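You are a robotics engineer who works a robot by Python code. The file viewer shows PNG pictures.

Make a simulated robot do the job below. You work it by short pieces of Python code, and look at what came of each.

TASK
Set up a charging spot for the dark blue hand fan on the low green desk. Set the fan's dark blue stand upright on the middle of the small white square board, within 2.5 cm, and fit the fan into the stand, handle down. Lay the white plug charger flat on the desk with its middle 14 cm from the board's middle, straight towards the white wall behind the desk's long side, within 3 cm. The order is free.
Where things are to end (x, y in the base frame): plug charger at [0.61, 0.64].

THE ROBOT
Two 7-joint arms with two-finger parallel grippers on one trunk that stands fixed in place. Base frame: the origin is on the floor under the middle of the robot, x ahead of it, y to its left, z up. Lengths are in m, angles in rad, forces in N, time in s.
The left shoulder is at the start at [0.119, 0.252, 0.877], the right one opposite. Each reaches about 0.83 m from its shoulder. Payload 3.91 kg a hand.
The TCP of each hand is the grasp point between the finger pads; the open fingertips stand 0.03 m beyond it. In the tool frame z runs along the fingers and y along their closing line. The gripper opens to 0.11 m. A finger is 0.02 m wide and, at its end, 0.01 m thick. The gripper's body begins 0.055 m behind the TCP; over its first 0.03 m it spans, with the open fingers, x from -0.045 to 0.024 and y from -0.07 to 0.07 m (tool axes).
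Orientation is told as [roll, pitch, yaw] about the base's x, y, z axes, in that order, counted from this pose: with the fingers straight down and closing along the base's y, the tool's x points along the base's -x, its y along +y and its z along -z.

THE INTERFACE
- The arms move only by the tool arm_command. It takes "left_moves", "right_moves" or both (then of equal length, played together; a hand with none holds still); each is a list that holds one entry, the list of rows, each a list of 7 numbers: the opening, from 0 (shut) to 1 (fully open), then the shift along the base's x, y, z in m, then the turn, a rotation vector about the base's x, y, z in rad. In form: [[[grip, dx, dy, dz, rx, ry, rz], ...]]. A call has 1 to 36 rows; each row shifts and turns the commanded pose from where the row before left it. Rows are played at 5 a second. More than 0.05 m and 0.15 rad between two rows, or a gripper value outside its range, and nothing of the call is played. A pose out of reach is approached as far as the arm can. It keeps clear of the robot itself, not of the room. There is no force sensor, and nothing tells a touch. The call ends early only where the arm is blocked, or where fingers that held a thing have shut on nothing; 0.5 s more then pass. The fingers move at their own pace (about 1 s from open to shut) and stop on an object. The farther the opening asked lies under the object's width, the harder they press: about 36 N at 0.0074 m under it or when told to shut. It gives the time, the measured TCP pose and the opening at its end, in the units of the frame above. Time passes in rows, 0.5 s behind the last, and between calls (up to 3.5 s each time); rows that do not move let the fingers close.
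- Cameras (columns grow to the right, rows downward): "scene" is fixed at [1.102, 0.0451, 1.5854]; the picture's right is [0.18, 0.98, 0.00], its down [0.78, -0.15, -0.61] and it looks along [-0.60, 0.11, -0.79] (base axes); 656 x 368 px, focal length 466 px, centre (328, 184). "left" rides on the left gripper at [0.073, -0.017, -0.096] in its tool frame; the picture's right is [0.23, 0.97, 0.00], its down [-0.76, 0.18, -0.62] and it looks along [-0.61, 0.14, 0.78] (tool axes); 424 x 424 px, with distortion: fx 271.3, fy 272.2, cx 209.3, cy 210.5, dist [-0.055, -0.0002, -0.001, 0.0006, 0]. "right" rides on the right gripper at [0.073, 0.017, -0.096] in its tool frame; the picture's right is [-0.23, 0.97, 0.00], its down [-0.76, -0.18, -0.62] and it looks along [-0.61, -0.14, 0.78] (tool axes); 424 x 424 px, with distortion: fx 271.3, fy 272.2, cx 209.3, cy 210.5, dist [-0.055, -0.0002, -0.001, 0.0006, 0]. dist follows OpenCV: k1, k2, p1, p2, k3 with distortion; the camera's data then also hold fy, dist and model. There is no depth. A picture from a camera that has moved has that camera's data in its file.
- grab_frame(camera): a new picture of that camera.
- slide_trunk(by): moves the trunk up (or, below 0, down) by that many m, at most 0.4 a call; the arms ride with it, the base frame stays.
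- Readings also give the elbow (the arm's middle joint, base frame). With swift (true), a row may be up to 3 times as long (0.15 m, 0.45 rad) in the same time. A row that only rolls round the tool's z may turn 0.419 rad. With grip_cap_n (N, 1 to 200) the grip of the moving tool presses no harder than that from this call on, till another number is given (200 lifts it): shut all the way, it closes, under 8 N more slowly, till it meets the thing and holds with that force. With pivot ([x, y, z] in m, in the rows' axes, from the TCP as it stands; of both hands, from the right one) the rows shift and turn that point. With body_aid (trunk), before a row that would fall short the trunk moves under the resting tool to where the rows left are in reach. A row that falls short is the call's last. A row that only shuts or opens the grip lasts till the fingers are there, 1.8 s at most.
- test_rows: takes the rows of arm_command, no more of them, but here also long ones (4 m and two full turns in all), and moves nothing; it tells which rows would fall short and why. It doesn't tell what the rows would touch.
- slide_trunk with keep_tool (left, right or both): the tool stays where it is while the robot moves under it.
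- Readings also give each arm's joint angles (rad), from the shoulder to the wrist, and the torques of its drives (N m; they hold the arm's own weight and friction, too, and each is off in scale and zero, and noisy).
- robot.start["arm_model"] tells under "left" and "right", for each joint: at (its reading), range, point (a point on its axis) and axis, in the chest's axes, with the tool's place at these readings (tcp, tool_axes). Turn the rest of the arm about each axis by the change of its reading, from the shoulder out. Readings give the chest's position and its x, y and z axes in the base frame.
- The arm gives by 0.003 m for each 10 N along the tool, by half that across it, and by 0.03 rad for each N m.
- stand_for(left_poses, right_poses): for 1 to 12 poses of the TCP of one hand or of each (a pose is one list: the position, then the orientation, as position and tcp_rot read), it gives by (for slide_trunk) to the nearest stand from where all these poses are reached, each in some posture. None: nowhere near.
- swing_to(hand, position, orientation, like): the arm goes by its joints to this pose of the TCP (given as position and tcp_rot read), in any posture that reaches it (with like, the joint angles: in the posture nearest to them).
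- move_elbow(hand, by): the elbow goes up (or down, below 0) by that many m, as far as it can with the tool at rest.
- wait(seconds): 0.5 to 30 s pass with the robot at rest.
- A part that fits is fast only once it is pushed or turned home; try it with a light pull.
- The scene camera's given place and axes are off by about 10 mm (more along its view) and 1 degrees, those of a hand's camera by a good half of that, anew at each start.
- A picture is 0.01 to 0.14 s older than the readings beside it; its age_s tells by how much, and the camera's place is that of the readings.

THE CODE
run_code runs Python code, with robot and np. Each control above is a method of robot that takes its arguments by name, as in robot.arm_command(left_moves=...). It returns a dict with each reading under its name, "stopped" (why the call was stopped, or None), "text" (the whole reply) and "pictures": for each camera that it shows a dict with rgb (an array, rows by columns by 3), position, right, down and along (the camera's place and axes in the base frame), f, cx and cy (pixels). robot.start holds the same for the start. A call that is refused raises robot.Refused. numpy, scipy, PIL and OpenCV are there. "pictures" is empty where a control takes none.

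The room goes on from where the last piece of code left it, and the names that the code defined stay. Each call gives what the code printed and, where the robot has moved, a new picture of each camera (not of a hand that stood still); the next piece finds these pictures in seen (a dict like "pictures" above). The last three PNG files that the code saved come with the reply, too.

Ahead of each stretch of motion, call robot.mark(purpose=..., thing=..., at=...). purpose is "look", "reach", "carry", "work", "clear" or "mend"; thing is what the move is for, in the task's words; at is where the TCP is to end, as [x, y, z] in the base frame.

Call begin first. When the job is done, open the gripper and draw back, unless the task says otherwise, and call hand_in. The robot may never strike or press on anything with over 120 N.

Request:
begin()

```text
The code runs in /workdir/runs/start0.
time: 0.0
left_position: [0.3383, 0.4932, 0.8318]
left_tcp_rot: [0.0, 0.0, 0.0]
left_gripper_width: 0.11
left_joint angles: [1.351, 2.218, -0.522, 2.154, 2.107, -1.442, 0.19]
left_joint torques: [1.82, 9.11, 3.67, -5.02, -0.12, -0.05, -0.05]
left_elbow: [0.0343, 0.5271, 1.045]
right_position: [0.4809, -0.3457, 0.8893]
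right_tcp_rot: [0.002, 0.0, 0.0]
right_gripper_width: 0.1102
right_joint angles: [0.354, 2.204, 0.674, 1.885, -0.96, 1.564, -2.498]
right_joint torques: [11.53, 9.52, 7.37, -2.67, -0.2, 0.01, 0.09]
right_elbow: [0.2204, -0.5113, 1.0644]
trunk travel left (down, up): [-0.142, 0.373]
chest position: [0.1046, 0.0, 0.8897]
chest axes: [[0.7376, -0.0002, -0.6753], [0.0002, 1.0, 0.0], [0.6753, -0.0001, 0.7376]]
at 0 s; pictures: scene, right, left
```

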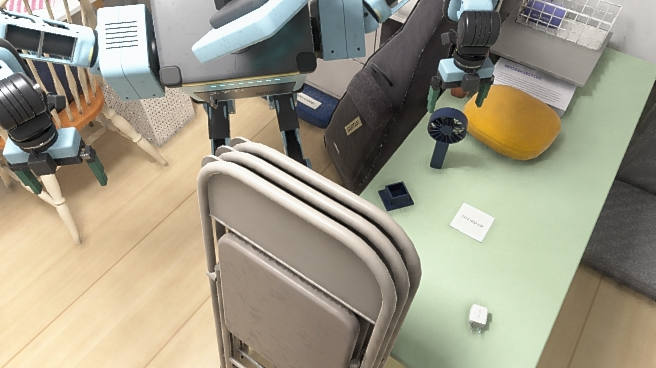

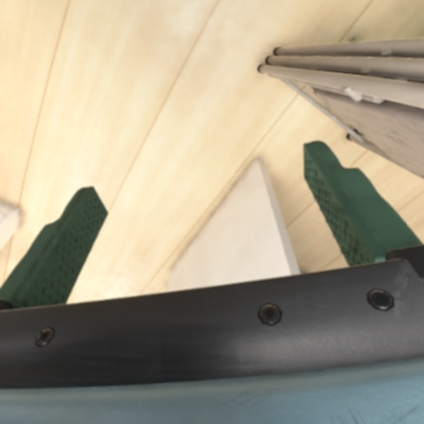

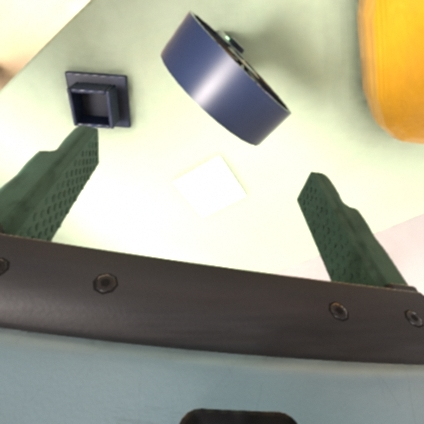

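```python
import cv2, json
from PIL import Image
S=robot.start
print(S.keys())
for k,v in S.items():
    if k not in('pictures','text'): print(k,v)
for c,p in S['pictures'].items():
    print(c,{k:v for k,v in p.items() if k!='rgb'})
def save(img,name,box=None,s=3):
    im=Image.fromarray(np.asarray(img).astype(np.uint8))
    if box: im=im.crop(box)
    im=im.resize((int(im.width*s),int(im.height*s)),Image.BICUBIC)
    im.save(name)
save(S['pictures']['scene']['rgb'],'a.png',(340,0,656,368),3.5)
save(S['pictures']['left']['rgb'],'b.png',None,2.5)
save(S['pictures']['scene']['rgb'],'c.png',None,2)
```

```text
dict_keys(['stopped', 'text', 'time', 'left_position', 'left_tcp_rot', 'left_gripper_width', 'left_joint angles', 'left_joint torques', 'left_elbow', 'right_position', 'right_tcp_rot', 'right_gripper_width', 'right_joint angles', 'right_joint torques', 'right_elbow', 'trunk travel left (down, up)', 'chest position', 'chest axes', 'pictures', 'arm_model'])
stopped None
time 0.0
left_position [0.3383, 0.4932, 0.8318]
left_tcp_rot [0.0, 0.0, 0.0]
left_gripper_width 0.11
left_joint angles [1.351, 2.218, -0.522, 2.154, 2.107, -1.442, 0.19]
left_joint torques [1.82, 9.11, 3.67, -5.02, -0.12, -0.05, -0.05]
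left_elbow [0.0343, 0.5271, 1.045]
right_position [0.4809, -0.3457, 0.8893]
right_tcp_rot [0.002, 0.0, 0.0]
right_gripper_width 0.1102
right_joint angles [0.354, 2.204, 0.674, 1.885, -0.96, 1.564, -2.498]
right_joint torques [11.53, 9.52, 7.37, -2.67, -0.2, 0.01, 0.09]
right_elbow [0.2204, -0.5113, 1.0644]
trunk travel left (down, up) [-0.142, 0.373]
chest position [0.1046, 0.0, 0.8897]
chest axes [[0.7376, -0.0002, -0.6753], [0.0002, 1.0, 0.0], [0.6753, -0.0001, 0.7376]]
arm_model {'left': {'at': [1.35141, 2.21779, -0.52185, 2.15339, 2.10626, -1.44129, 0.19059], 'range': [[-1.15192, 2.96706], [-0.40143, 2.56563], [-2.56563, 2.56563], [0.03491, 2.51327], [-2.86234, 2.86234], [-2.00713, 2.00713], [-3.00197, 3.00197]], 'point': [[0.02, 0.182, 0.0], [0.02, 0.252, 0.0], [-0.0387, 0.3317, 0.0131], [-0.1585, 0.5266, 0.0664], [-0.0845, 0.533, 0.1375], [0.0837, 0.4937, 0.255], [0.1209, 0.4938, 0.2144]], 'axis': [[0.0, -1.0, 0.0], [0.2177, 0.0, 0.976], [0.5883, -0.7979, -0.1312], [0.5667, 0.5225, -0.637], [-0.8054, 0.1881, -0.5621], [-0.1396, -0.9818, -0.1285], [-0.6753, -0.0005, 0.7375]], 'slides': [False, False, False, False, False, False, False], 'tcp': [0.212, 0.4938, 0.1148], 'tool_axes': [[-0.7375, 0.0004, -0.6753], [-0.0001, 1.0, 0.0006], [0.6753, 0.0005, -0.7375]]}, 'right': {'at': [0.35483, 2.204, 0.67335, 1.88461, -0.95941, 1.56399, -2.49774], 'range': [[-1.15192, 2.96706], [-0.40143, 2.56563], [-2.56563, 2.56563], [0.03491, 2.51327], [-2.86234, 2.86234], [-2.00713, 2.00713], [-3.00197, 3.00197]], 'point': [[0.02, -0.182, 0.0], [0.02, -0.252, 0.0], [-0.0005, -0.3325, 0.0554], [-0.0317, -0.5092, 0.2069], [0.0261, -0.4698, 0.2823], [0.1503, -0.3445, 0.3941], [0.1875, -0.3445, 0.3536]], 'axis': [[0.0, -1.0, 0.0], [-0.9377, 0.0, -0.3475], [-0.2056, -0.8062, 0.5548], [-0.8037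, 0.4626, 0.3743], [0.5946, 0.5998, 0.5354], [-0.4424, 0.8001, -0.4051], [0.6754, 0.0, -0.7374]], 'slides': [False, False, False, False, False, False, False], 'tcp': [0.2786, -0.3445, 0.254], 'tool_axes': [[-0.7374, 0.0006, -0.6754], [0.0004, 1.0, 0.0004], [0.6754, 0.0, -0.7374]]}}
scene {'position': array([1.102 , 0.0451, 1.5854]), 'right': array([0.1836, 0.983 , 0.    ]), 'down': array([ 0.7779, -0.1453, -0.6113]), 'along': array([-0.6009,  0.1122, -0.7914]), 'f': 465.8, 'cx': 328.0, 'cy': 184.0, 'age_s': 0.055}
right {'position': array([ 0.4078, -0.3266,  0.9845]), 'right': array([ 0.2284,  0.9736, -0.0014]), 'down': array([ 0.7609, -0.1775,  0.6241]), 'along': array([ 0.6074, -0.1436, -0.7813]), 'f': 271.3, 'cx': 209.3, 'cy': 210.5, 'fy': 272.2, 'dist': array([-0.055 , -0.0002, -0.001 ,  0.0006,  0.    ]), 'model': 'radial', 'age_s': 0.029}
left {'position': array([0.266 , 0.4766, 0.9273]), 'right': array([-2.267e-01,  9.740e-01,  2.000e-04]), 'down': array([0.7612, 0.177 , 0.6239]), 'along': array([ 0.6076,  0.1416, -0.7814]), 'f': 271.3, 'cx': 209.3, 'cy': 210.5, 'fy': 272.2, 'dist': array([-0.055 , -0.0002, -0.001 ,  0.0006,  0.    ]), 'model': 'radial', 'age_s': 0.042}
at 0 s; pictures: a.png, b.png, c.png
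```

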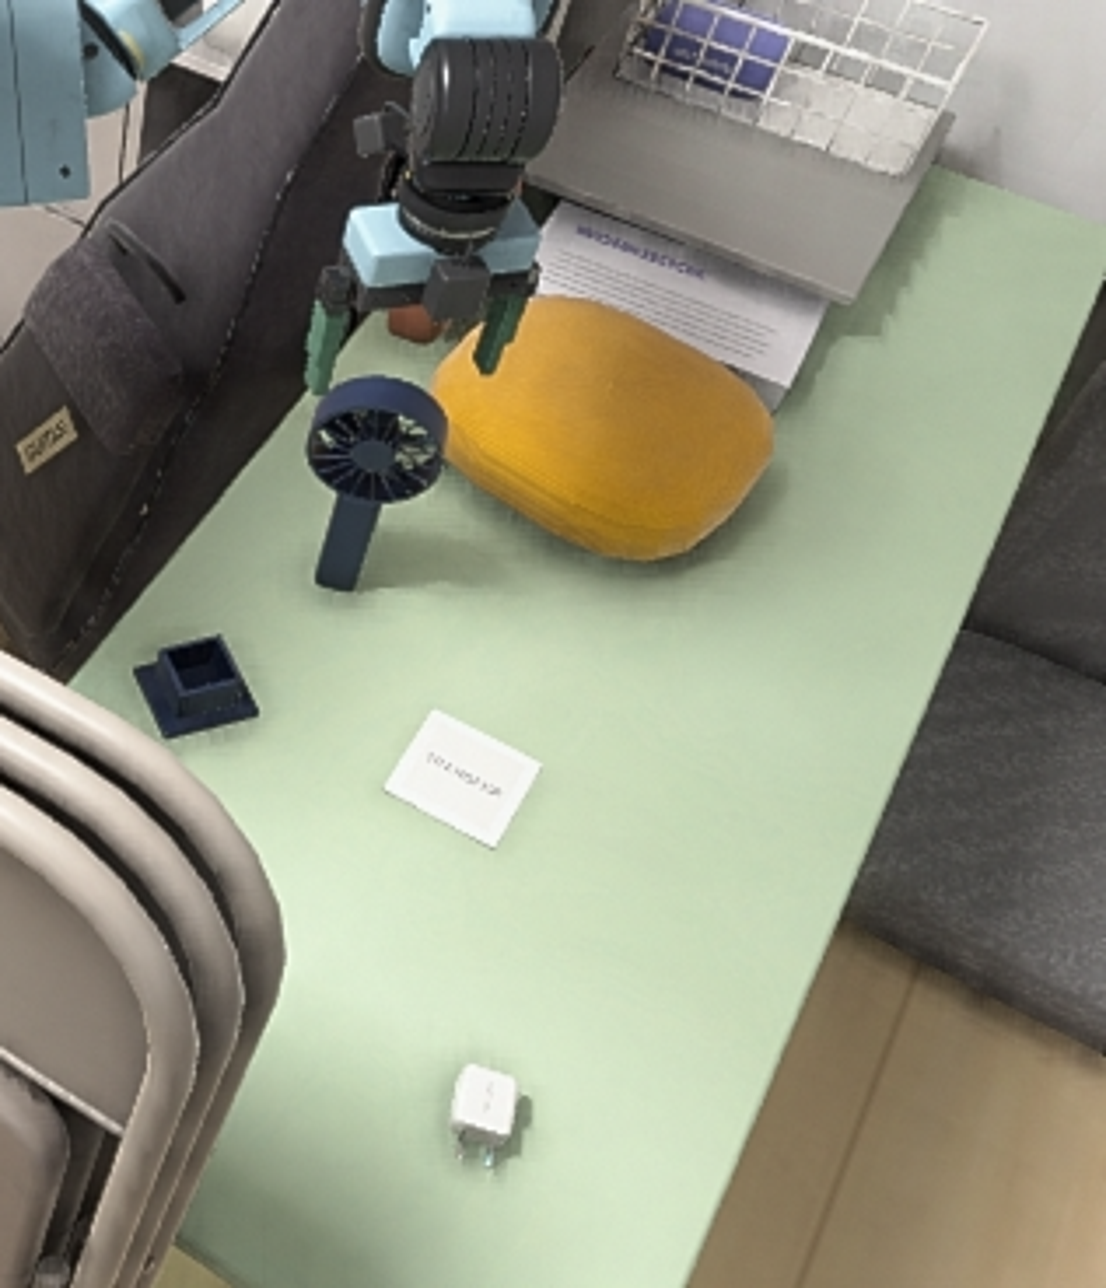

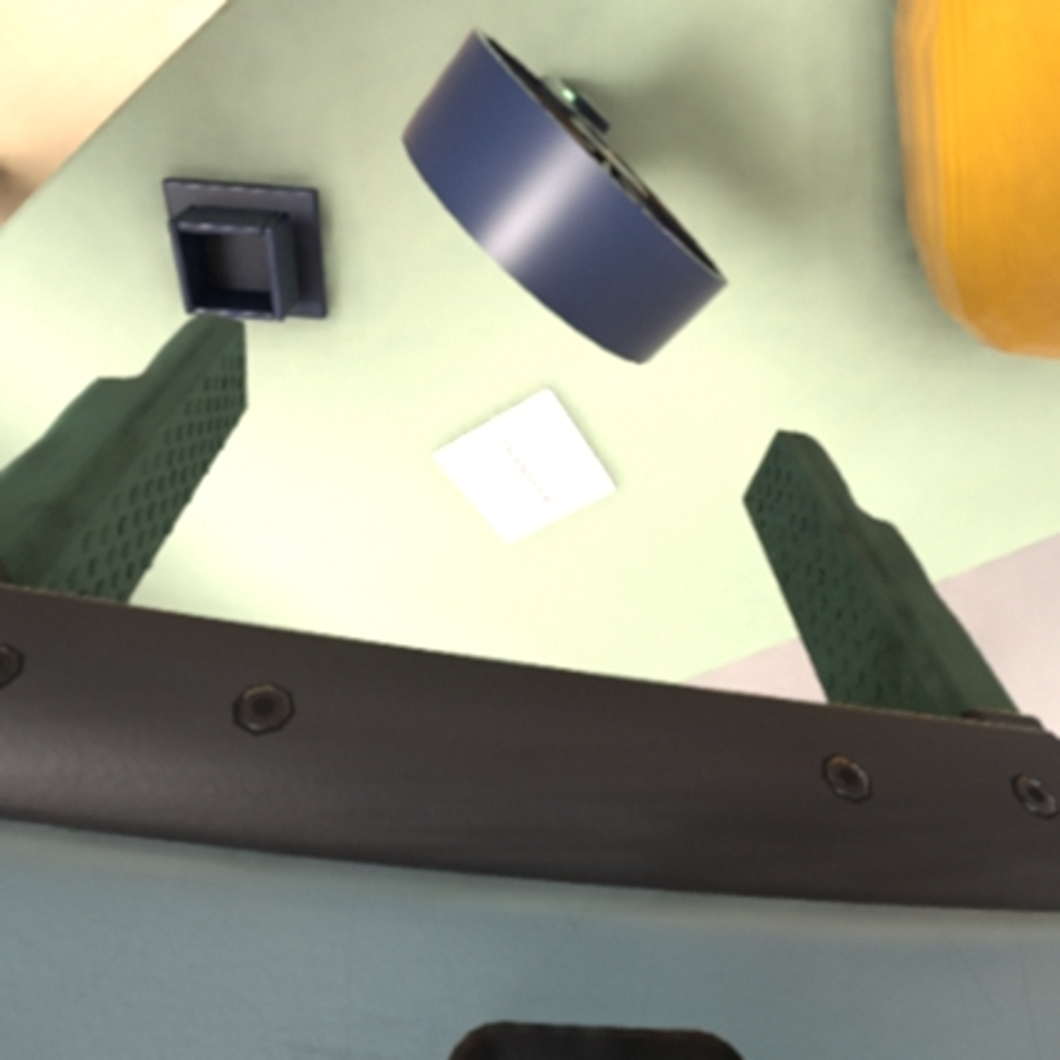

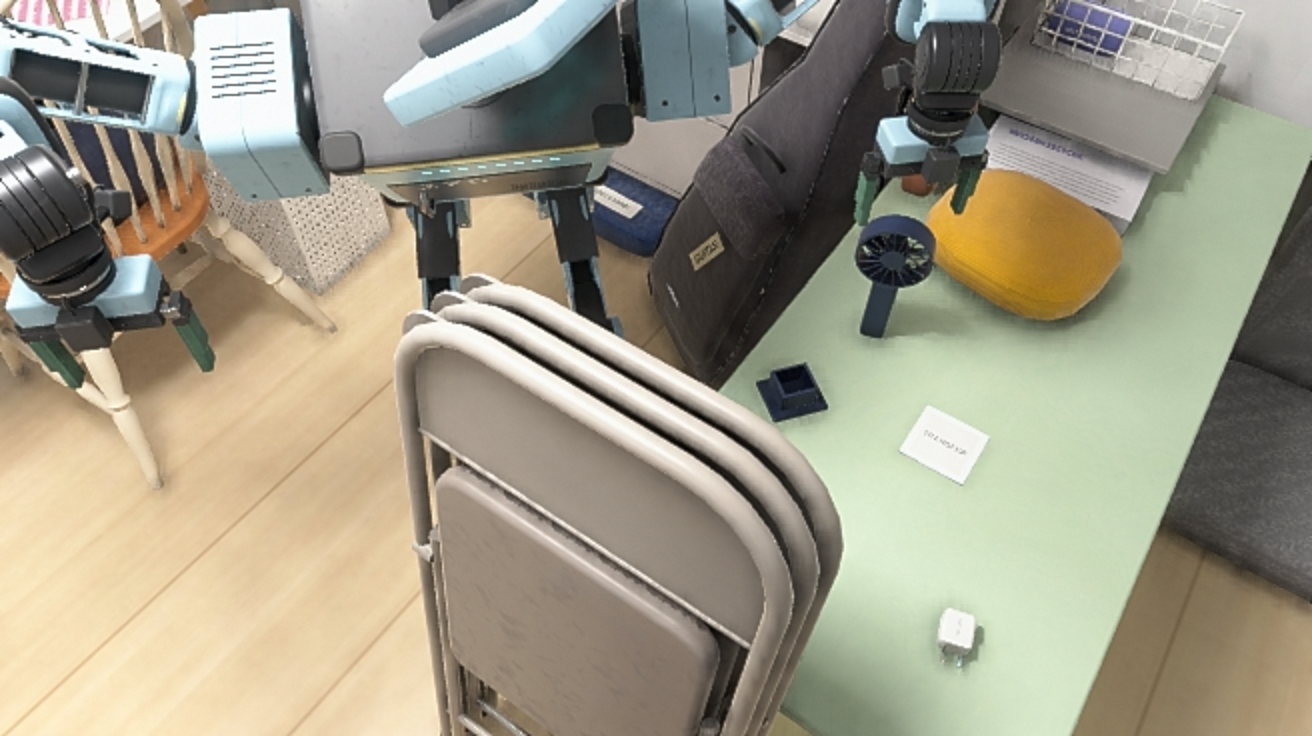

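```python
from scipy.spatial.transform import Rotation as Rot
from PIL import ImageDraw
def ray(p,u,v):
    if 'dist' in p:
        K=np.array([[p['f'],0,p['cx']],[0,p['fy'],p['cy']],[0,0,1]])
        xy=cv2.undistortPoints(np.array([[[u,v]]],float),K,np.array(p['dist']))[0,0]
    else: xy=np.array([(u-p['cx'])/p['f'],(v-p['cy'])/p['f']])
    d=xy[0]*np.array(p['right'])+xy[1]*np.array(p['down'])+np.array(p['along'])
    return np.array(p['position']),d/np.linalg.norm(d)
def proj(p,X):
    X=np.atleast_2d(X)-np.array(p['position'])
    x=X@np.array(p['right']);y=X@np.array(p['down']);z=X@np.array(p['along'])
    x=x/z;y=y/z
    if 'dist' in p:
        k1,k2,p1,p2,k3=p['dist'];r2=x*x+y*y;c=1+k1*r2+k2*r2*r2+k3*r2**3
        x,y=x*c+2*p1*x*y+p2*(r2+2*x*x),y*c+p1*(r2+2*y*y)+2*p2*x*y
    return np.stack([p['f']*x+p['cx'],p.get('fy',p['f'])*y+p['cy']],1)
def onz(p,u,v,z):
    o,d=ray(p,u,v);return o+d*(z-o[2])/d[2]
def tri(obs):
    A=np.zeros((3,3));b=np.zeros(3);R=[]
    for p,u,v in obs:
        o,d=ray(p,u,v);M=np.eye(3)-np.outer(d,d);A+=M;b+=M@o;R.append((o,M))
    X=np.linalg.solve(A,b)
    return X,[round(float(np.linalg.norm(M@(X-o))),4) for o,M in R]
def zoom(img,name,box,s=10,gamma=1.0,step=10,pts=None,lines=None):
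    a=np.asarray(img).astype(float)
    a=255*(np.clip(a,0,255)/255)**gamma
    im=Image.fromarray(a.astype(np.uint8)).crop(box)
    im=im.resize((im.width*s,im.height*s),Image.BICUBIC)
    d=ImageDraw.Draw(im)
    T=lambda u,v:((u-box[0]+.5)*s,(v-box[1]+.5)*s)
    for u in range((box[0]//step+1)*step,box[2],step):
        x=T(u,0)[0];d.line([x,0,x,10],fill=(255,0,0));d.text((x+2,10),str(u),fill=(255,0,0))
        for v in range((box[1]//step+1)*step,box[3],step):
            x,y=T(u,v);d.ellipse([x-1,y-1,x+1,y+1],fill=(255,0,0))
    for v in range((box[1]//step+1)*step,box[3],step):
        y=T(0,v)[1];d.line([0,y,10,y],fill=(255,0,0));d.text((12,y-5),str(v),fill=(255,0,0))
    if pts is not None:
        for u,v in pts:
            x,y=T(u,v);d.ellipse([x-3,y-3,x+3,y+3],outline=(255,0,255))
    if lines is not None:
        for L in lines:
            d.line([T(u,v) for u,v in L],fill=(255,0,255),width=1)
    im.save(name)
def avg(cam,n=8):
    fs=[robot.grab_frame(camera=cam)['pictures'][cam] for i in range(n)]
    p=dict(fs[-1]);p['rgb']=np.mean([f['rgb'].astype(float) for f in fs],0);return p
sc0=S['pictures']['scene'];l0=S['pictures']['left']
zoom(sc0['rgb'],'a.png',(370,95,505,250),8,0.7)
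zoom(l0['rgb'],'b.png',(55,60,145,140),11,0.7)
zoom(l0['rgb'],'c.png',(165,145,260,230),10,4)
```

```text
at 0 s; pictures: a.png, b.png, c.png
```

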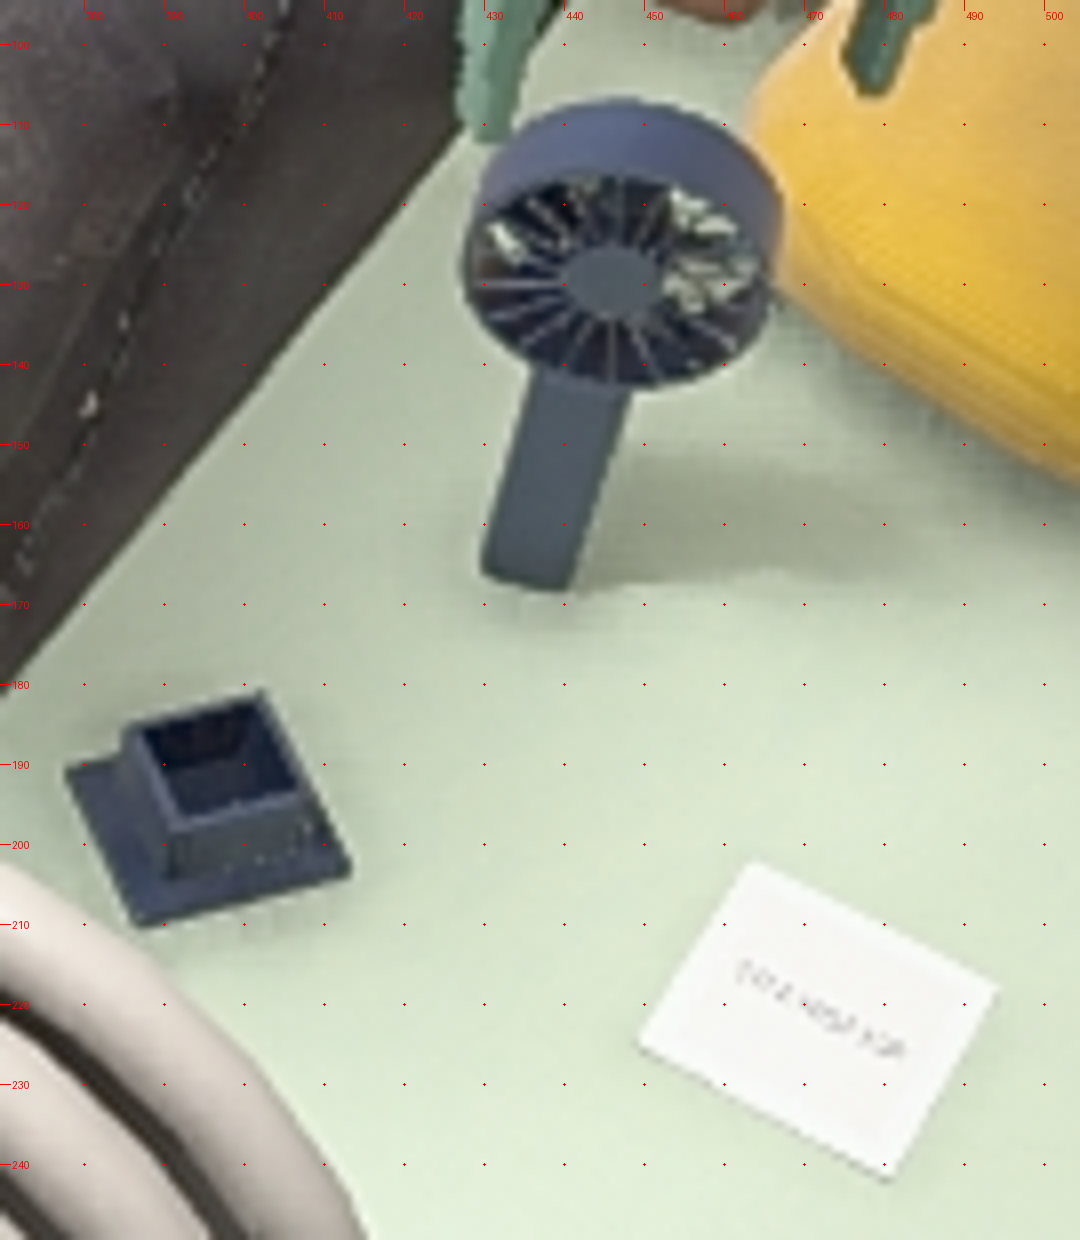

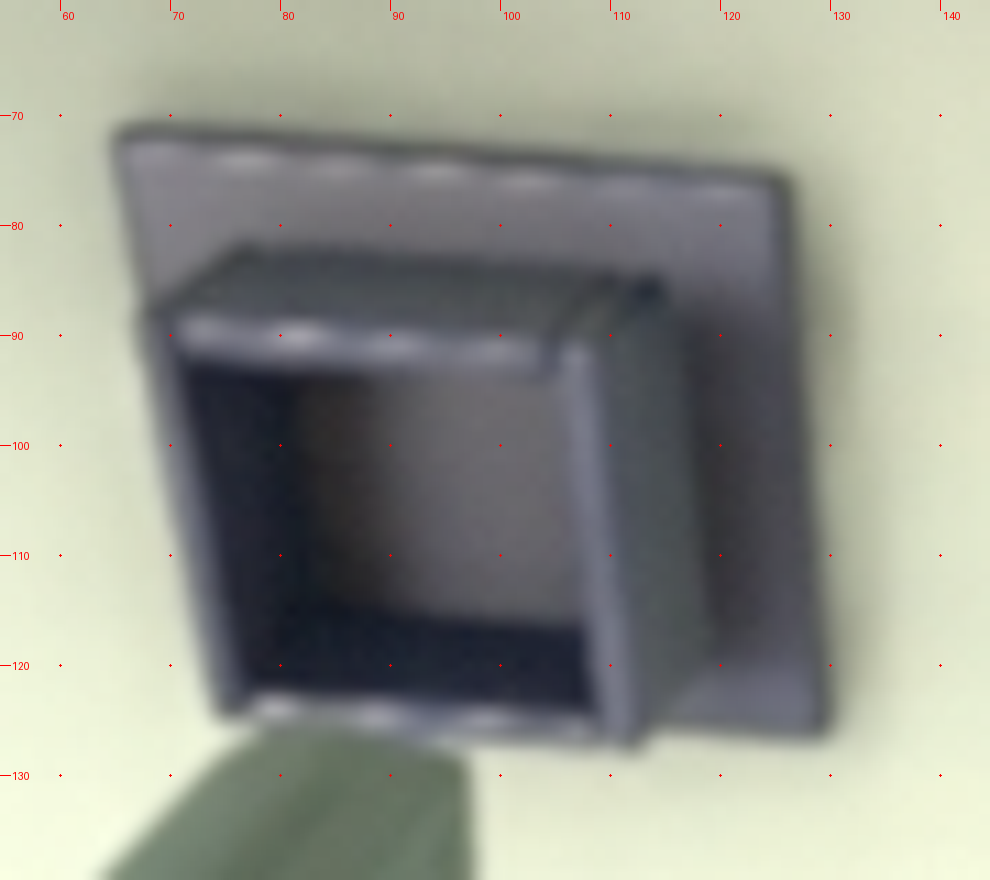

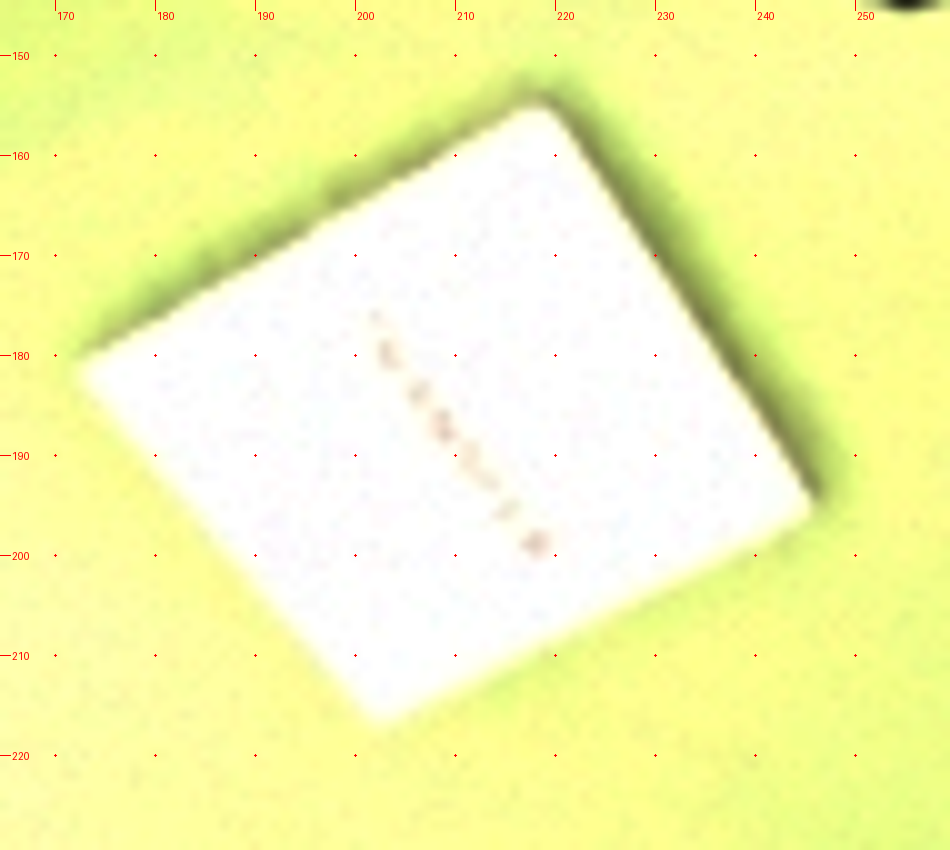

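```python
np.set_printoptions(precision=4,suppress=True)
bs=[(463.5,201.8),(494.3,218),(480.7,241.5),(449.2,224.7)]
bl=[(218.5,154),(246.5,195.5),(202.5,217.7),(171.5,181.3)]
B=[]
for a,b in zip(bs,bl):
    X,e=tri([(sc0,*a),(l0,*b)]);print(X,e);B.append(X)
B=np.array(B);print(B.mean(0),[np.linalg.norm(B[i]-B[(i+1)%4]) for i in range(4)])
print('stand top')
ts=[(384.7,185.2),(402,180.7),(408.7,193.2),(391,197.7)]
tl=[(67,88),(108.5,90.5),(113,127.7),(74,124.7)]
T=[]
for a,b in zip(ts,tl):
    X,e=tri([(sc0,*a),(l0,*b)]);print(X,e);T.append(X)
T=np.array(T);print(T.mean(0),[np.linalg.norm(T[i]-T[(i+1)%4]) for i in range(4)])
print('base')
for a,b in [((377.7,190.3),(64.7,72)),((413.5,202.3),(129.5,127))]:
    print(tri([(sc0,*a),(l0,*b)]))
# finger tips
tip=np.array(S['left_position'])+np.array([[0,-.06,-.03],[0,.06,-.03]])
print(proj(sc0,tip),proj(l0,tip))
tip=np.array(S['right_position'])+np.array([[0,-.06,-.03],[0,.06,-.03]])
print(proj(sc0,tip))
def fingers(pos,R,w):
    L=[]
    for s in(-1,1):
        L.append(np.array([pos+R@np.array([x,s*(w/2+y),.03]) for x,y in[(-.01,0),(.01,0),(.01,.01),(-.01,.01),(-.01,0)]]))
    return L
R0=np.diag([-1.,1,-1])
zoom(sc0['rgb'],'a.png',(410,50,510,130),10,0.7,lines=[proj(sc0,L) for L in fingers(np.array(S['left_position']),R0,.11)])
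zoom(sc0['rgb'],'b.png',(0,130,120,210),9,0.7,lines=[proj(sc0,L) for L in fingers(np.array(S['right_position']),R0,.11)])
zoom(l0['rgb'],'c.png',(0,0,424,300),3,0.7,step=50,lines=[proj(l0,L) for L in fingers(np.array(S['left_position']),R0,.11)])
```

```text
[0.4475 0.5367 0.5562] [0.0041, 0.0041]
[0.5117 0.6007 0.5539] [0.0025, 0.0025]
[0.5741 0.5375 0.5564] [0.0019, 0.0019]
[0.5108 0.474  0.5572] [0.0035, 0.0035]
[0.511  0.5372 0.5559] [np.float64(0.09063429187123118), np.float64(0.08880389159749158), np.float64(0.089656440633367), np.float64(0.08908097201782716)]
stand top
[0.383  0.3332 0.597 ] [0.0005, 0.0005]
[0.3762 0.3823 0.5968] [0.0014, 0.0014]
[0.4206 0.3882 0.5973] [0.0009, 0.0009]
[0.4268 0.3388 0.5977] [0.0003, 0.0003]
[0.4016 0.3607 0.5972] [np.float64(0.04954902325755599), np.float64(0.044808666804211285), np.float64(0.04977184868675639), np.float64(0.044125468928107266)]
base
(array([0.3745, 0.3186, 0.5668]), [0.0006, 0.0006])
(array([0.4299, 0.4027, 0.5652]), [0.0016, 0.0016])
[[428.1177 112.8564]
 [475.2965 106.5505]] [[ 93.6834 149.2461]
 [311.8323 193.3045]]
[[ 38.7575 197.6076]
 [103.3646 188.4888]]
at 0 s; pictures: a.png, b.png, c.png
```

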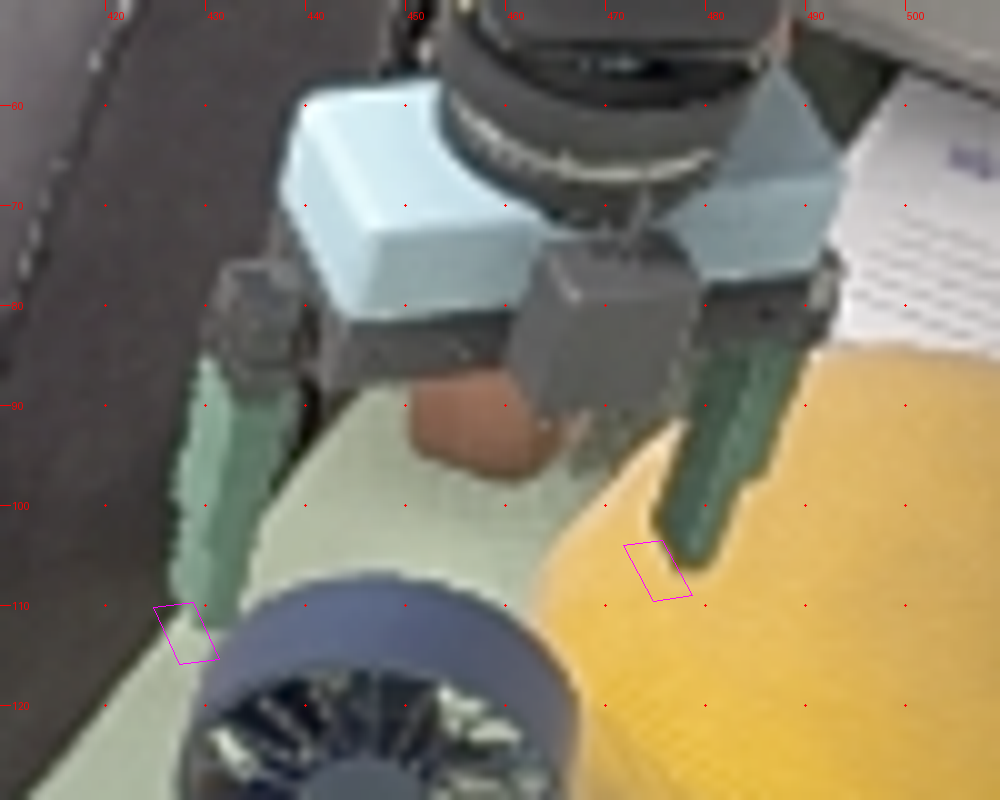

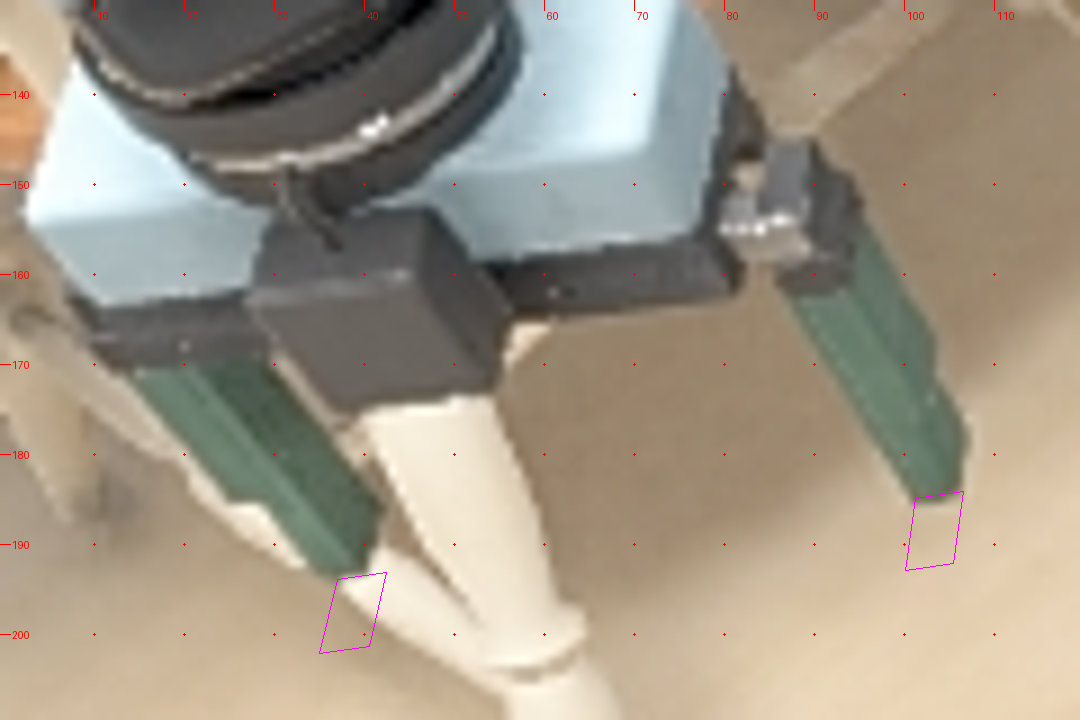

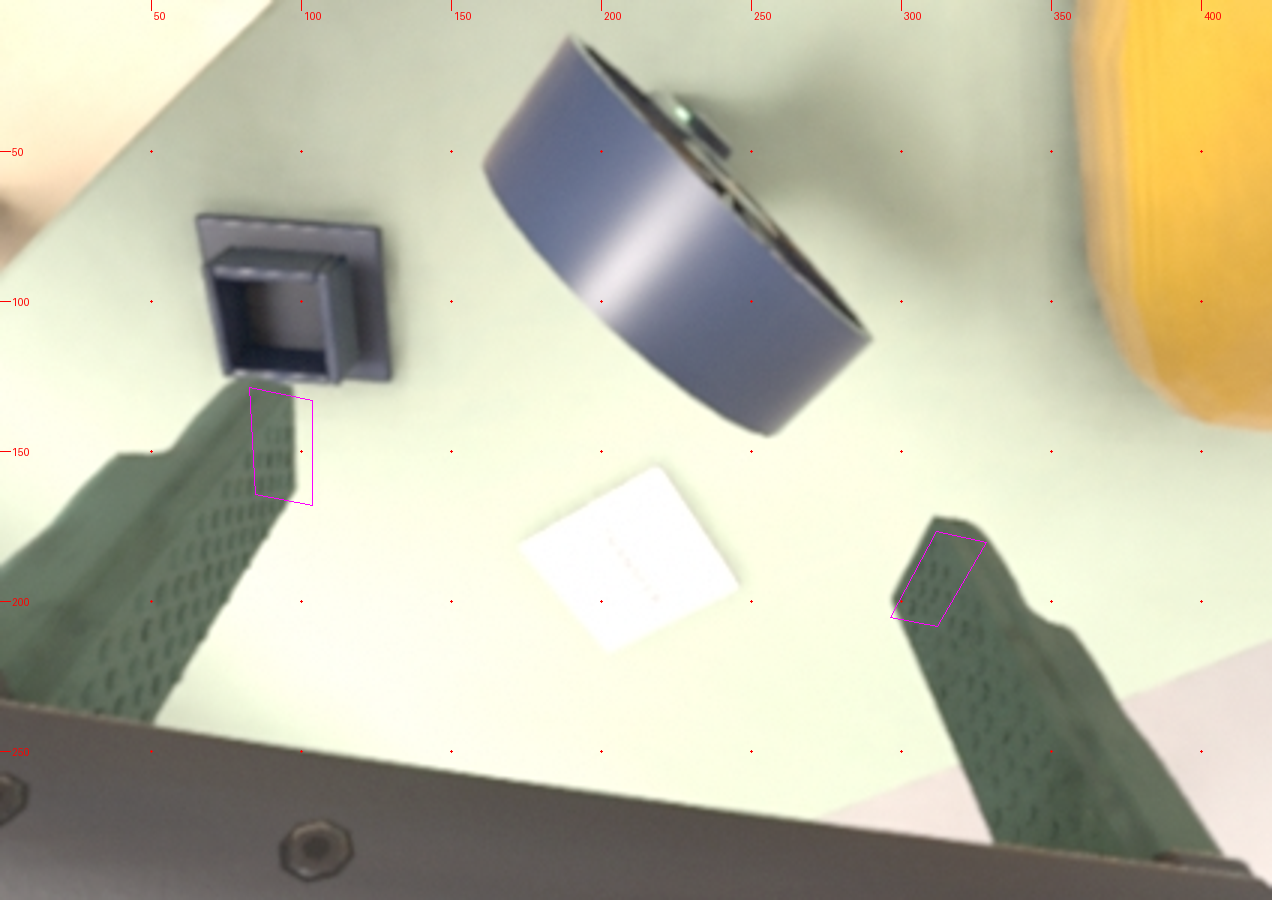

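```python
sc0=avg('scene');l0=avg('left');r0=avg('right')
print('charger',onz(sc0,478.5,315,0.585))
print('fan foot',onz(sc0,429.7,166.5,0.557),onz(sc0,440.5,168.3,0.557))
print('desk edges',[onz(sc0,u,v,0.556) for u,v in[(370,181),(427,111),(656,62),(538,367),(391,355),(410,367),(607,48)]])
print('chair feet',[onz(r0,u,v,0.0) for u,v in[(260,68),(268,60),(276,51),(349,137)]])
for z in(0.8,0.9,1.0,1.1):
    print(z,[onz(sc0,u,v,z)[:2] for u,v in[(200,170),(240,138),(370,200),(405,228),(421,265),(410,315),(385,290)]])
zoom(sc0['rgb'],'a.png',(455,290,505,345),18,1.5,step=5)
zoom(r0['rgb'],'b.png',(230,0,424,220),5,1.3,step=20)
zoom(sc0['rgb'],'c.png',(180,120,440,368),4,1.0,step=20)
```

```text
charger [0.7668 0.449  0.585 ]
fan foot [0.3123 0.4898 0.557 ] [0.3245 0.5181 0.557 ]
desk edges [array([0.3316, 0.3089, 0.556 ]), array([0.0901, 0.554 , 0.556 ]), array([0.0007, 1.4188, 0.556 ]), array([0.8899, 0.5423, 0.556 ]), array([0.8076, 0.2395, 0.556 ]), array([0.8396, 0.2728, 0.556 ]), array([-0.104 ,  1.2937,  0.556 ])]
chair feet [array([ 0.6254, -0.2067,  0.    ]), array([ 0.607 , -0.1782,  0.    ]), array([ 0.5862, -0.1501,  0.    ]), array([0.9428, 0.1025, 0.    ])]
0.8 [array([ 0.4165, -0.1109]), array([ 0.3366, -0.0185]), array([0.5629, 0.2344]), array([0.6422, 0.2865]), array([0.7267, 0.2929]), array([0.8168, 0.2443]), array([0.7632, 0.2134])]
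0.9 [array([ 0.5038, -0.0911]), array([ 0.4341, -0.0104]), array([0.6315, 0.2103]), array([0.7008, 0.2557]), array([0.7745, 0.2613]), array([0.8531, 0.219 ]), array([0.8063, 0.192 ])]
1.0 [array([ 0.591 , -0.0712]), array([ 0.5315, -0.0023]), array([0.7002, 0.1862]), array([0.7593, 0.225 ]), array([0.8223, 0.2298]), array([0.8894, 0.1936]), array([0.8495, 0.1706])]
1.1 [array([ 0.6783, -0.0513]), array([0.629 , 0.0058]), array([0.7688, 0.1621]), array([0.8179, 0.1943]), array([0.87  , 0.1982]), array([0.9257, 0.1682]), array([0.8926, 0.1491])]
at 0 s; pictures: a.png, b.png, c.png
```

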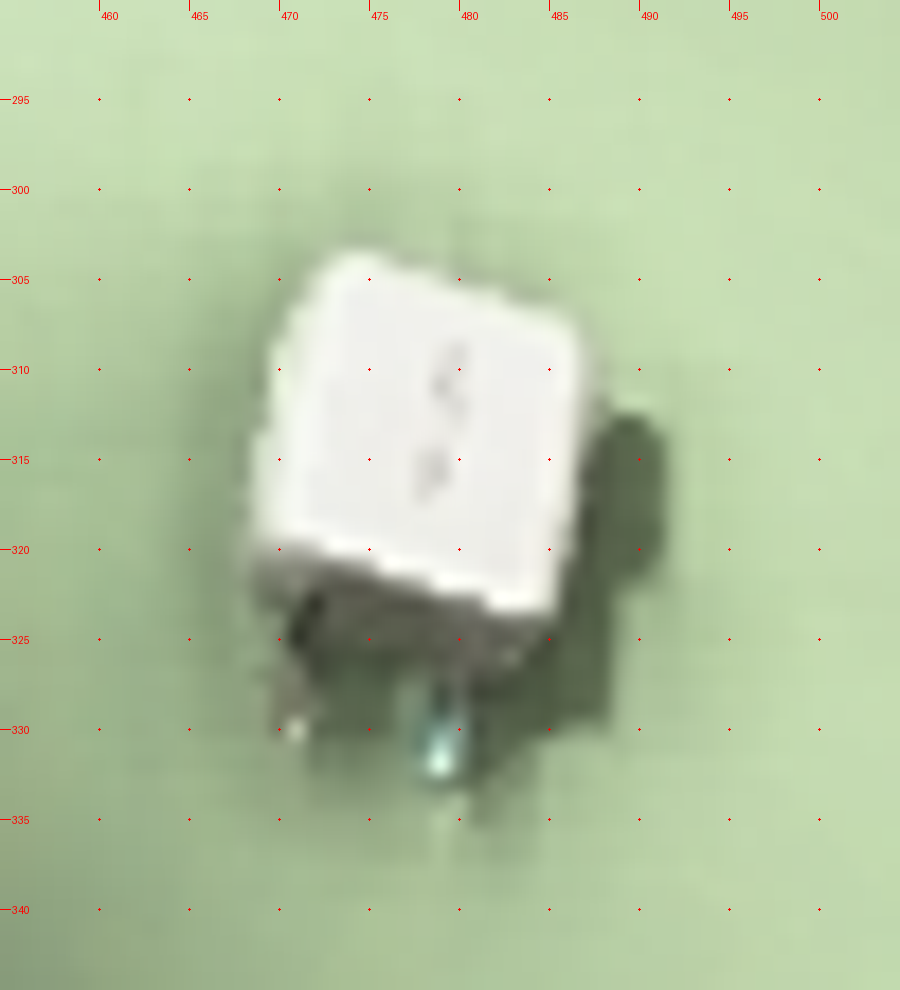

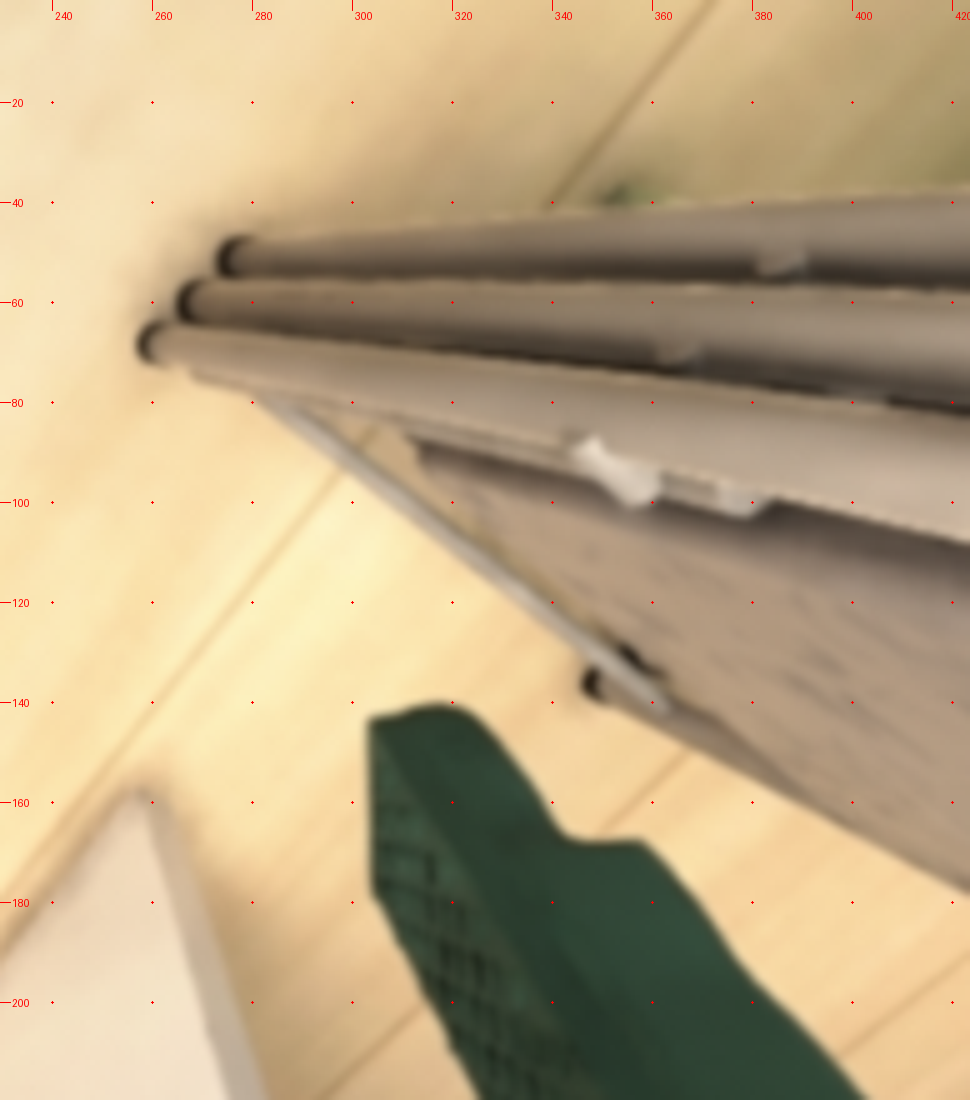

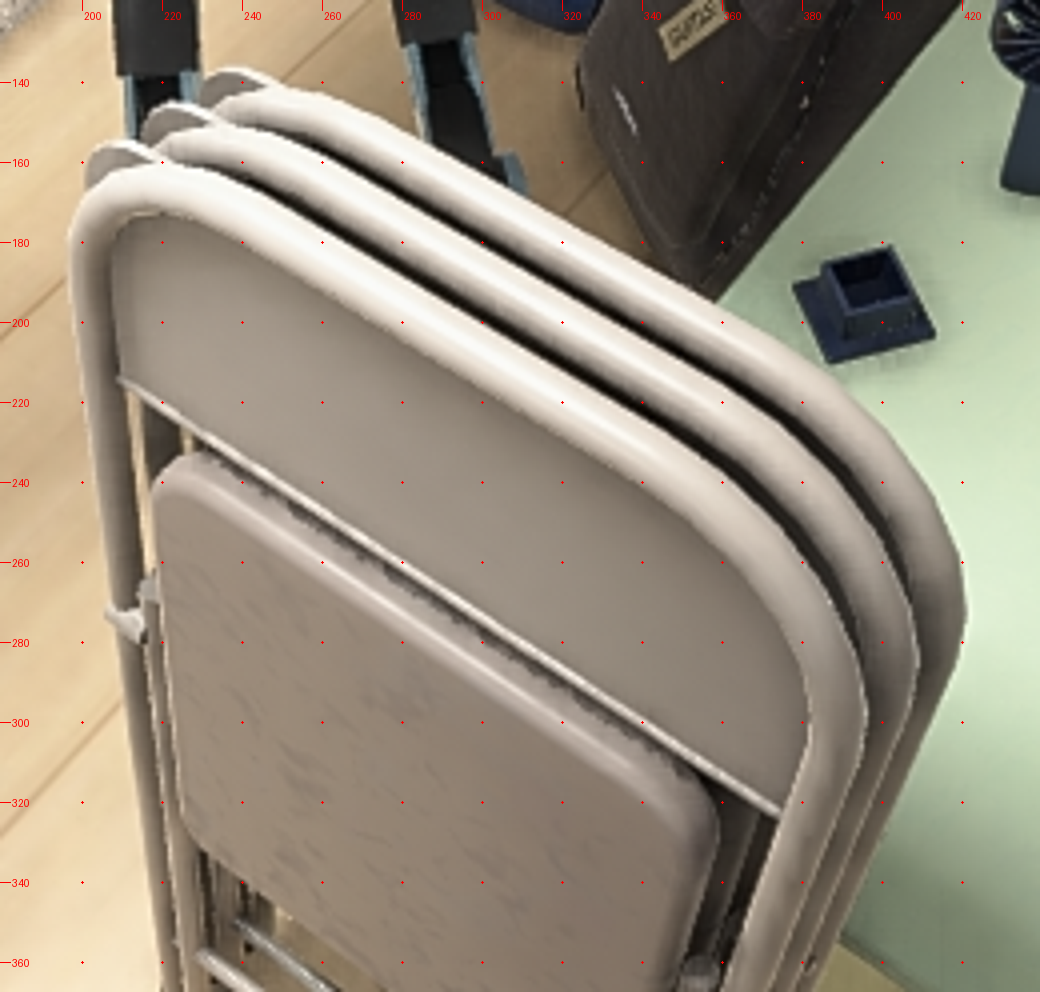

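```python
for z in (0.69,0.71,0.73):
    P=[onz(l0,u,v,z) for u,v in[(190,11.5),(290.3,112.5),(255,145),(160.5,55)]]
    print(z,np.mean(P,0),[round(np.linalg.norm(P[i]-P[(i+1)%4]),4) for i in range(4)],np.degrees(np.arctan2(*(P[1]-P[0])[[1,0]])),np.degrees(np.arctan2(*(P[2]-P[3])[[1,0]])),(P[2]+P[3])/2,onz(sc0,446.3,130,z))
for z in (0.6,0.7,0.8,0.9,1.0): print('guitar',[onz(sc0,u,v,z) for u,v in[(420,0),(442,0),(385,45),(360,70)]])
r=robot.stand_for(left_poses=[[0.40,0.36,0.595,0,0,0.13],[0.51,0.537,0.6,0,0,0.5],[0.767,0.449,0.59,0,0,0.2],[0.61,0.64,0.59,0,0,0.6],[0.305,0.51,0.72,0,0,1.0],[0.51,0.537,0.80,0,0,1.0]])
print(r)
r=robot.test_rows(left_moves=[[[0.7,0.062,-0.133,0,0,0,0.13],[0.7,0,0,-0.235,0,0,0],[0.7,0.11,0.177,0,0,0,0.3],[0.7,0.257,-0.088,0,0,0,-0.2]]])
print(r)
```

```text
0.69 [0.319  0.5049 0.69  ] [np.float64(0.1122), np.float64(0.0417), np.float64(0.111), np.float64(0.0372)] 62.36452771743701 60.052470627526645 [0.3364 0.4956 0.69  ] [0.3011 0.5157 0.69  ]
0.71 [0.3146 0.5025 0.71  ] [np.float64(0.1027), np.float64(0.0382), np.float64(0.1017), np.float64(0.034)] 62.36452771743702 60.05247062752661 [0.3305 0.494  0.71  ] [0.319  0.5052 0.71  ]
0.73 [0.3101 0.5001 0.73  ] [np.float64(0.0933), np.float64(0.0346), np.float64(0.0923), np.float64(0.0309)] 62.36452771743702 60.05247062752663 [0.3245 0.4924 0.73  ] [0.3369 0.4947 0.73  ]
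guitar [array([-0.4604,  0.6969,  0.6   ]), array([-0.4448,  0.7801,  0.6   ]), array([-0.2096,  0.4915,  0.6   ]), array([-0.0936,  0.3757,  0.6   ])]
guitar [array([-0.3018,  0.6307,  0.7   ]), array([-0.2879,  0.7055,  0.7   ]), array([-0.0765,  0.4462,  0.7   ]), array([0.0278, 0.3421, 0.7   ])]
guitar [array([-0.1433,  0.5646,  0.8   ]), array([-0.1309,  0.6309,  0.8   ]), array([0.0566, 0.4009, 0.8   ]), array([0.1491, 0.3086, 0.8   ])]
guitar [array([0.0153, 0.4985, 0.9   ]), array([0.0261, 0.5563, 0.9   ]), array([0.1897, 0.3556, 0.9   ]), array([0.2704, 0.275 , 0.9   ])]
guitar [array([0.1738, 0.4323, 1.    ]), array([0.1831, 0.4817, 1.    ]), array([0.3228, 0.3103, 1.    ]), array([0.3917, 0.2415, 1.    ])]
{'stopped': None, 'text': 'by: None', 'by': None, 'pictures': {}}
{'stopped': None, 'text': 'left hand would fall short: row 4 (row 4: joint 2 at its end (1 is at the shoulder); short by 0.064 m and 0.052 rad; no clear posture reaches the last pose from here; it does with the tool turned by [0.122, -0.506, 0.0] rad about the base axes; with body_aid the robot looks for a place from which the rows are in reach)', 'left hand would fall short': 'row 4 (row 4: joint 2 at its end (1 is at the shoulder); short by 0.064 m and 0.052 rad; no clear posture reaches the last pose from here; it does with the tool turned by [0.122, -0.506, 0.0] rad about the base axes; with body_aid the robot looks for a place from which the rows are in reach)', 'pictures': {}}
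at 0 s; pictures: scene
```

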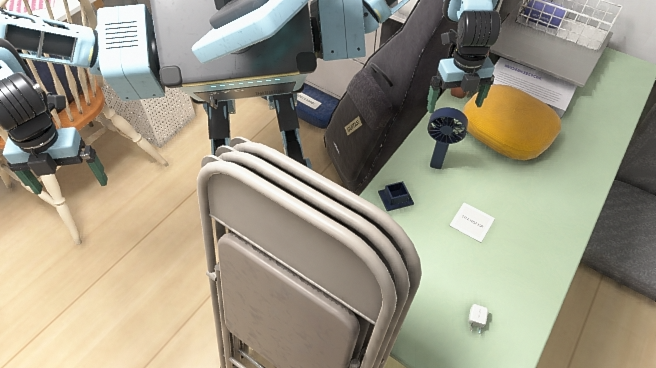

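```python
C=np.array([onz(sc0,u,v,0.585) for u,v in[(472.3,302.7),(487.3,307),(485.2,324),(469.8,319.3)]])
print(C,C.mean(0),[round(np.linalg.norm(C[i]-C[(i+1)%4]),4) for i in range(4)],[np.degrees(np.arctan2(*(C[(i+1)%4]-C[i])[[1,0]])) for i in range(4)])
AM=S['arm_model']['left']
def fk(q,st):
    R=np.eye(3);t=np.zeros(3);pts=[]
    for i in range(7):
        p=np.array(AM['point'][i]);a=np.array(AM['axis'][i])
        pts.append(R@p+t)
        Ri=Rot.from_rotvec(a/np.linalg.norm(a)*(q[i]-AM['at'][i])).as_matrix()
        t=t+R@(p-Ri@p);R=R@Ri
    Cx=np.array(st['chest axes']).T;c=np.array(st['chest position'])
    return np.array([Cx@p+c for p in pts]),Cx@(R@np.array(AM['tcp'])+t)+c,Cx@R@np.array(AM['tool_axes']).T
print(fk(S['left_joint angles'],S))
def Rtool(rpy): return Rot.from_euler('xyz',rpy).as_matrix()@R0
def rpy_of(R): return Rot.from_matrix(R@R0.T).as_euler('xyz')
for yaw in(-0.6,-0.5,1.0):
  for pitch in(0,-0.3,-0.4,-0.5,-0.6,-0.7,-0.8):
    print(yaw,pitch,robot.stand_for(left_poses=[[0.77,0.449,0.59,0,pitch,yaw]])['by'])
```

```text
[[0.7368 0.4461 0.585 ]
 [0.7527 0.4756 0.585 ]
 [0.789  0.4557 0.585 ]
 [0.7726 0.4263 0.585 ]] [0.7628 0.4509 0.585 ] [np.float64(0.0335), np.float64(0.0413), np.float64(0.0337), np.float64(0.0409)] [np.float64(61.62179241149784), np.float64(-28.67492080869523), np.float64(-119.07800413647192), np.float64(151.05317189922388)]
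(array([[0.1194, 0.182 , 0.8762],
       [0.1194, 0.252 , 0.8762],
       [0.085 , 0.3317, 0.9255],
       [0.0327, 0.5266, 1.0458],
       [0.1353, 0.5329, 1.0482],
       [0.3386, 0.4935, 1.0211],
       [0.3386, 0.4936, 0.966 ]]), array([0.3383, 0.4935, 0.831 ]), array([[-1.    ,  0.0014, -0.0016],
       [ 0.0014,  1.    , -0.    ],
       [ 0.0016,  0.    , -1.    ]]))
-0.6 0 None
-0.6 -0.3 None
-0.6 -0.4 -0.1
-0.6 -0.5 -0.1
-0.6 -0.6 -0.1
-0.6 -0.7 -0.1
-0.6 -0.8 -0.1
-0.5 0 None
-0.5 -0.3 None
-0.5 -0.4 -0.1
-0.5 -0.5 -0.1
-0.5 -0.6 -0.1
-0.5 -0.7 -0.1
-0.5 -0.8 -0.1
1.0 0 None
1.0 -0.3 -0.1
1.0 -0.4 -0.1
1.0 -0.5 -0.1
1.0 -0.6 -0.1
1.0 -0.7 -0.1
1.0 -0.8 -0.1
at 0 s; pictures: scene
```

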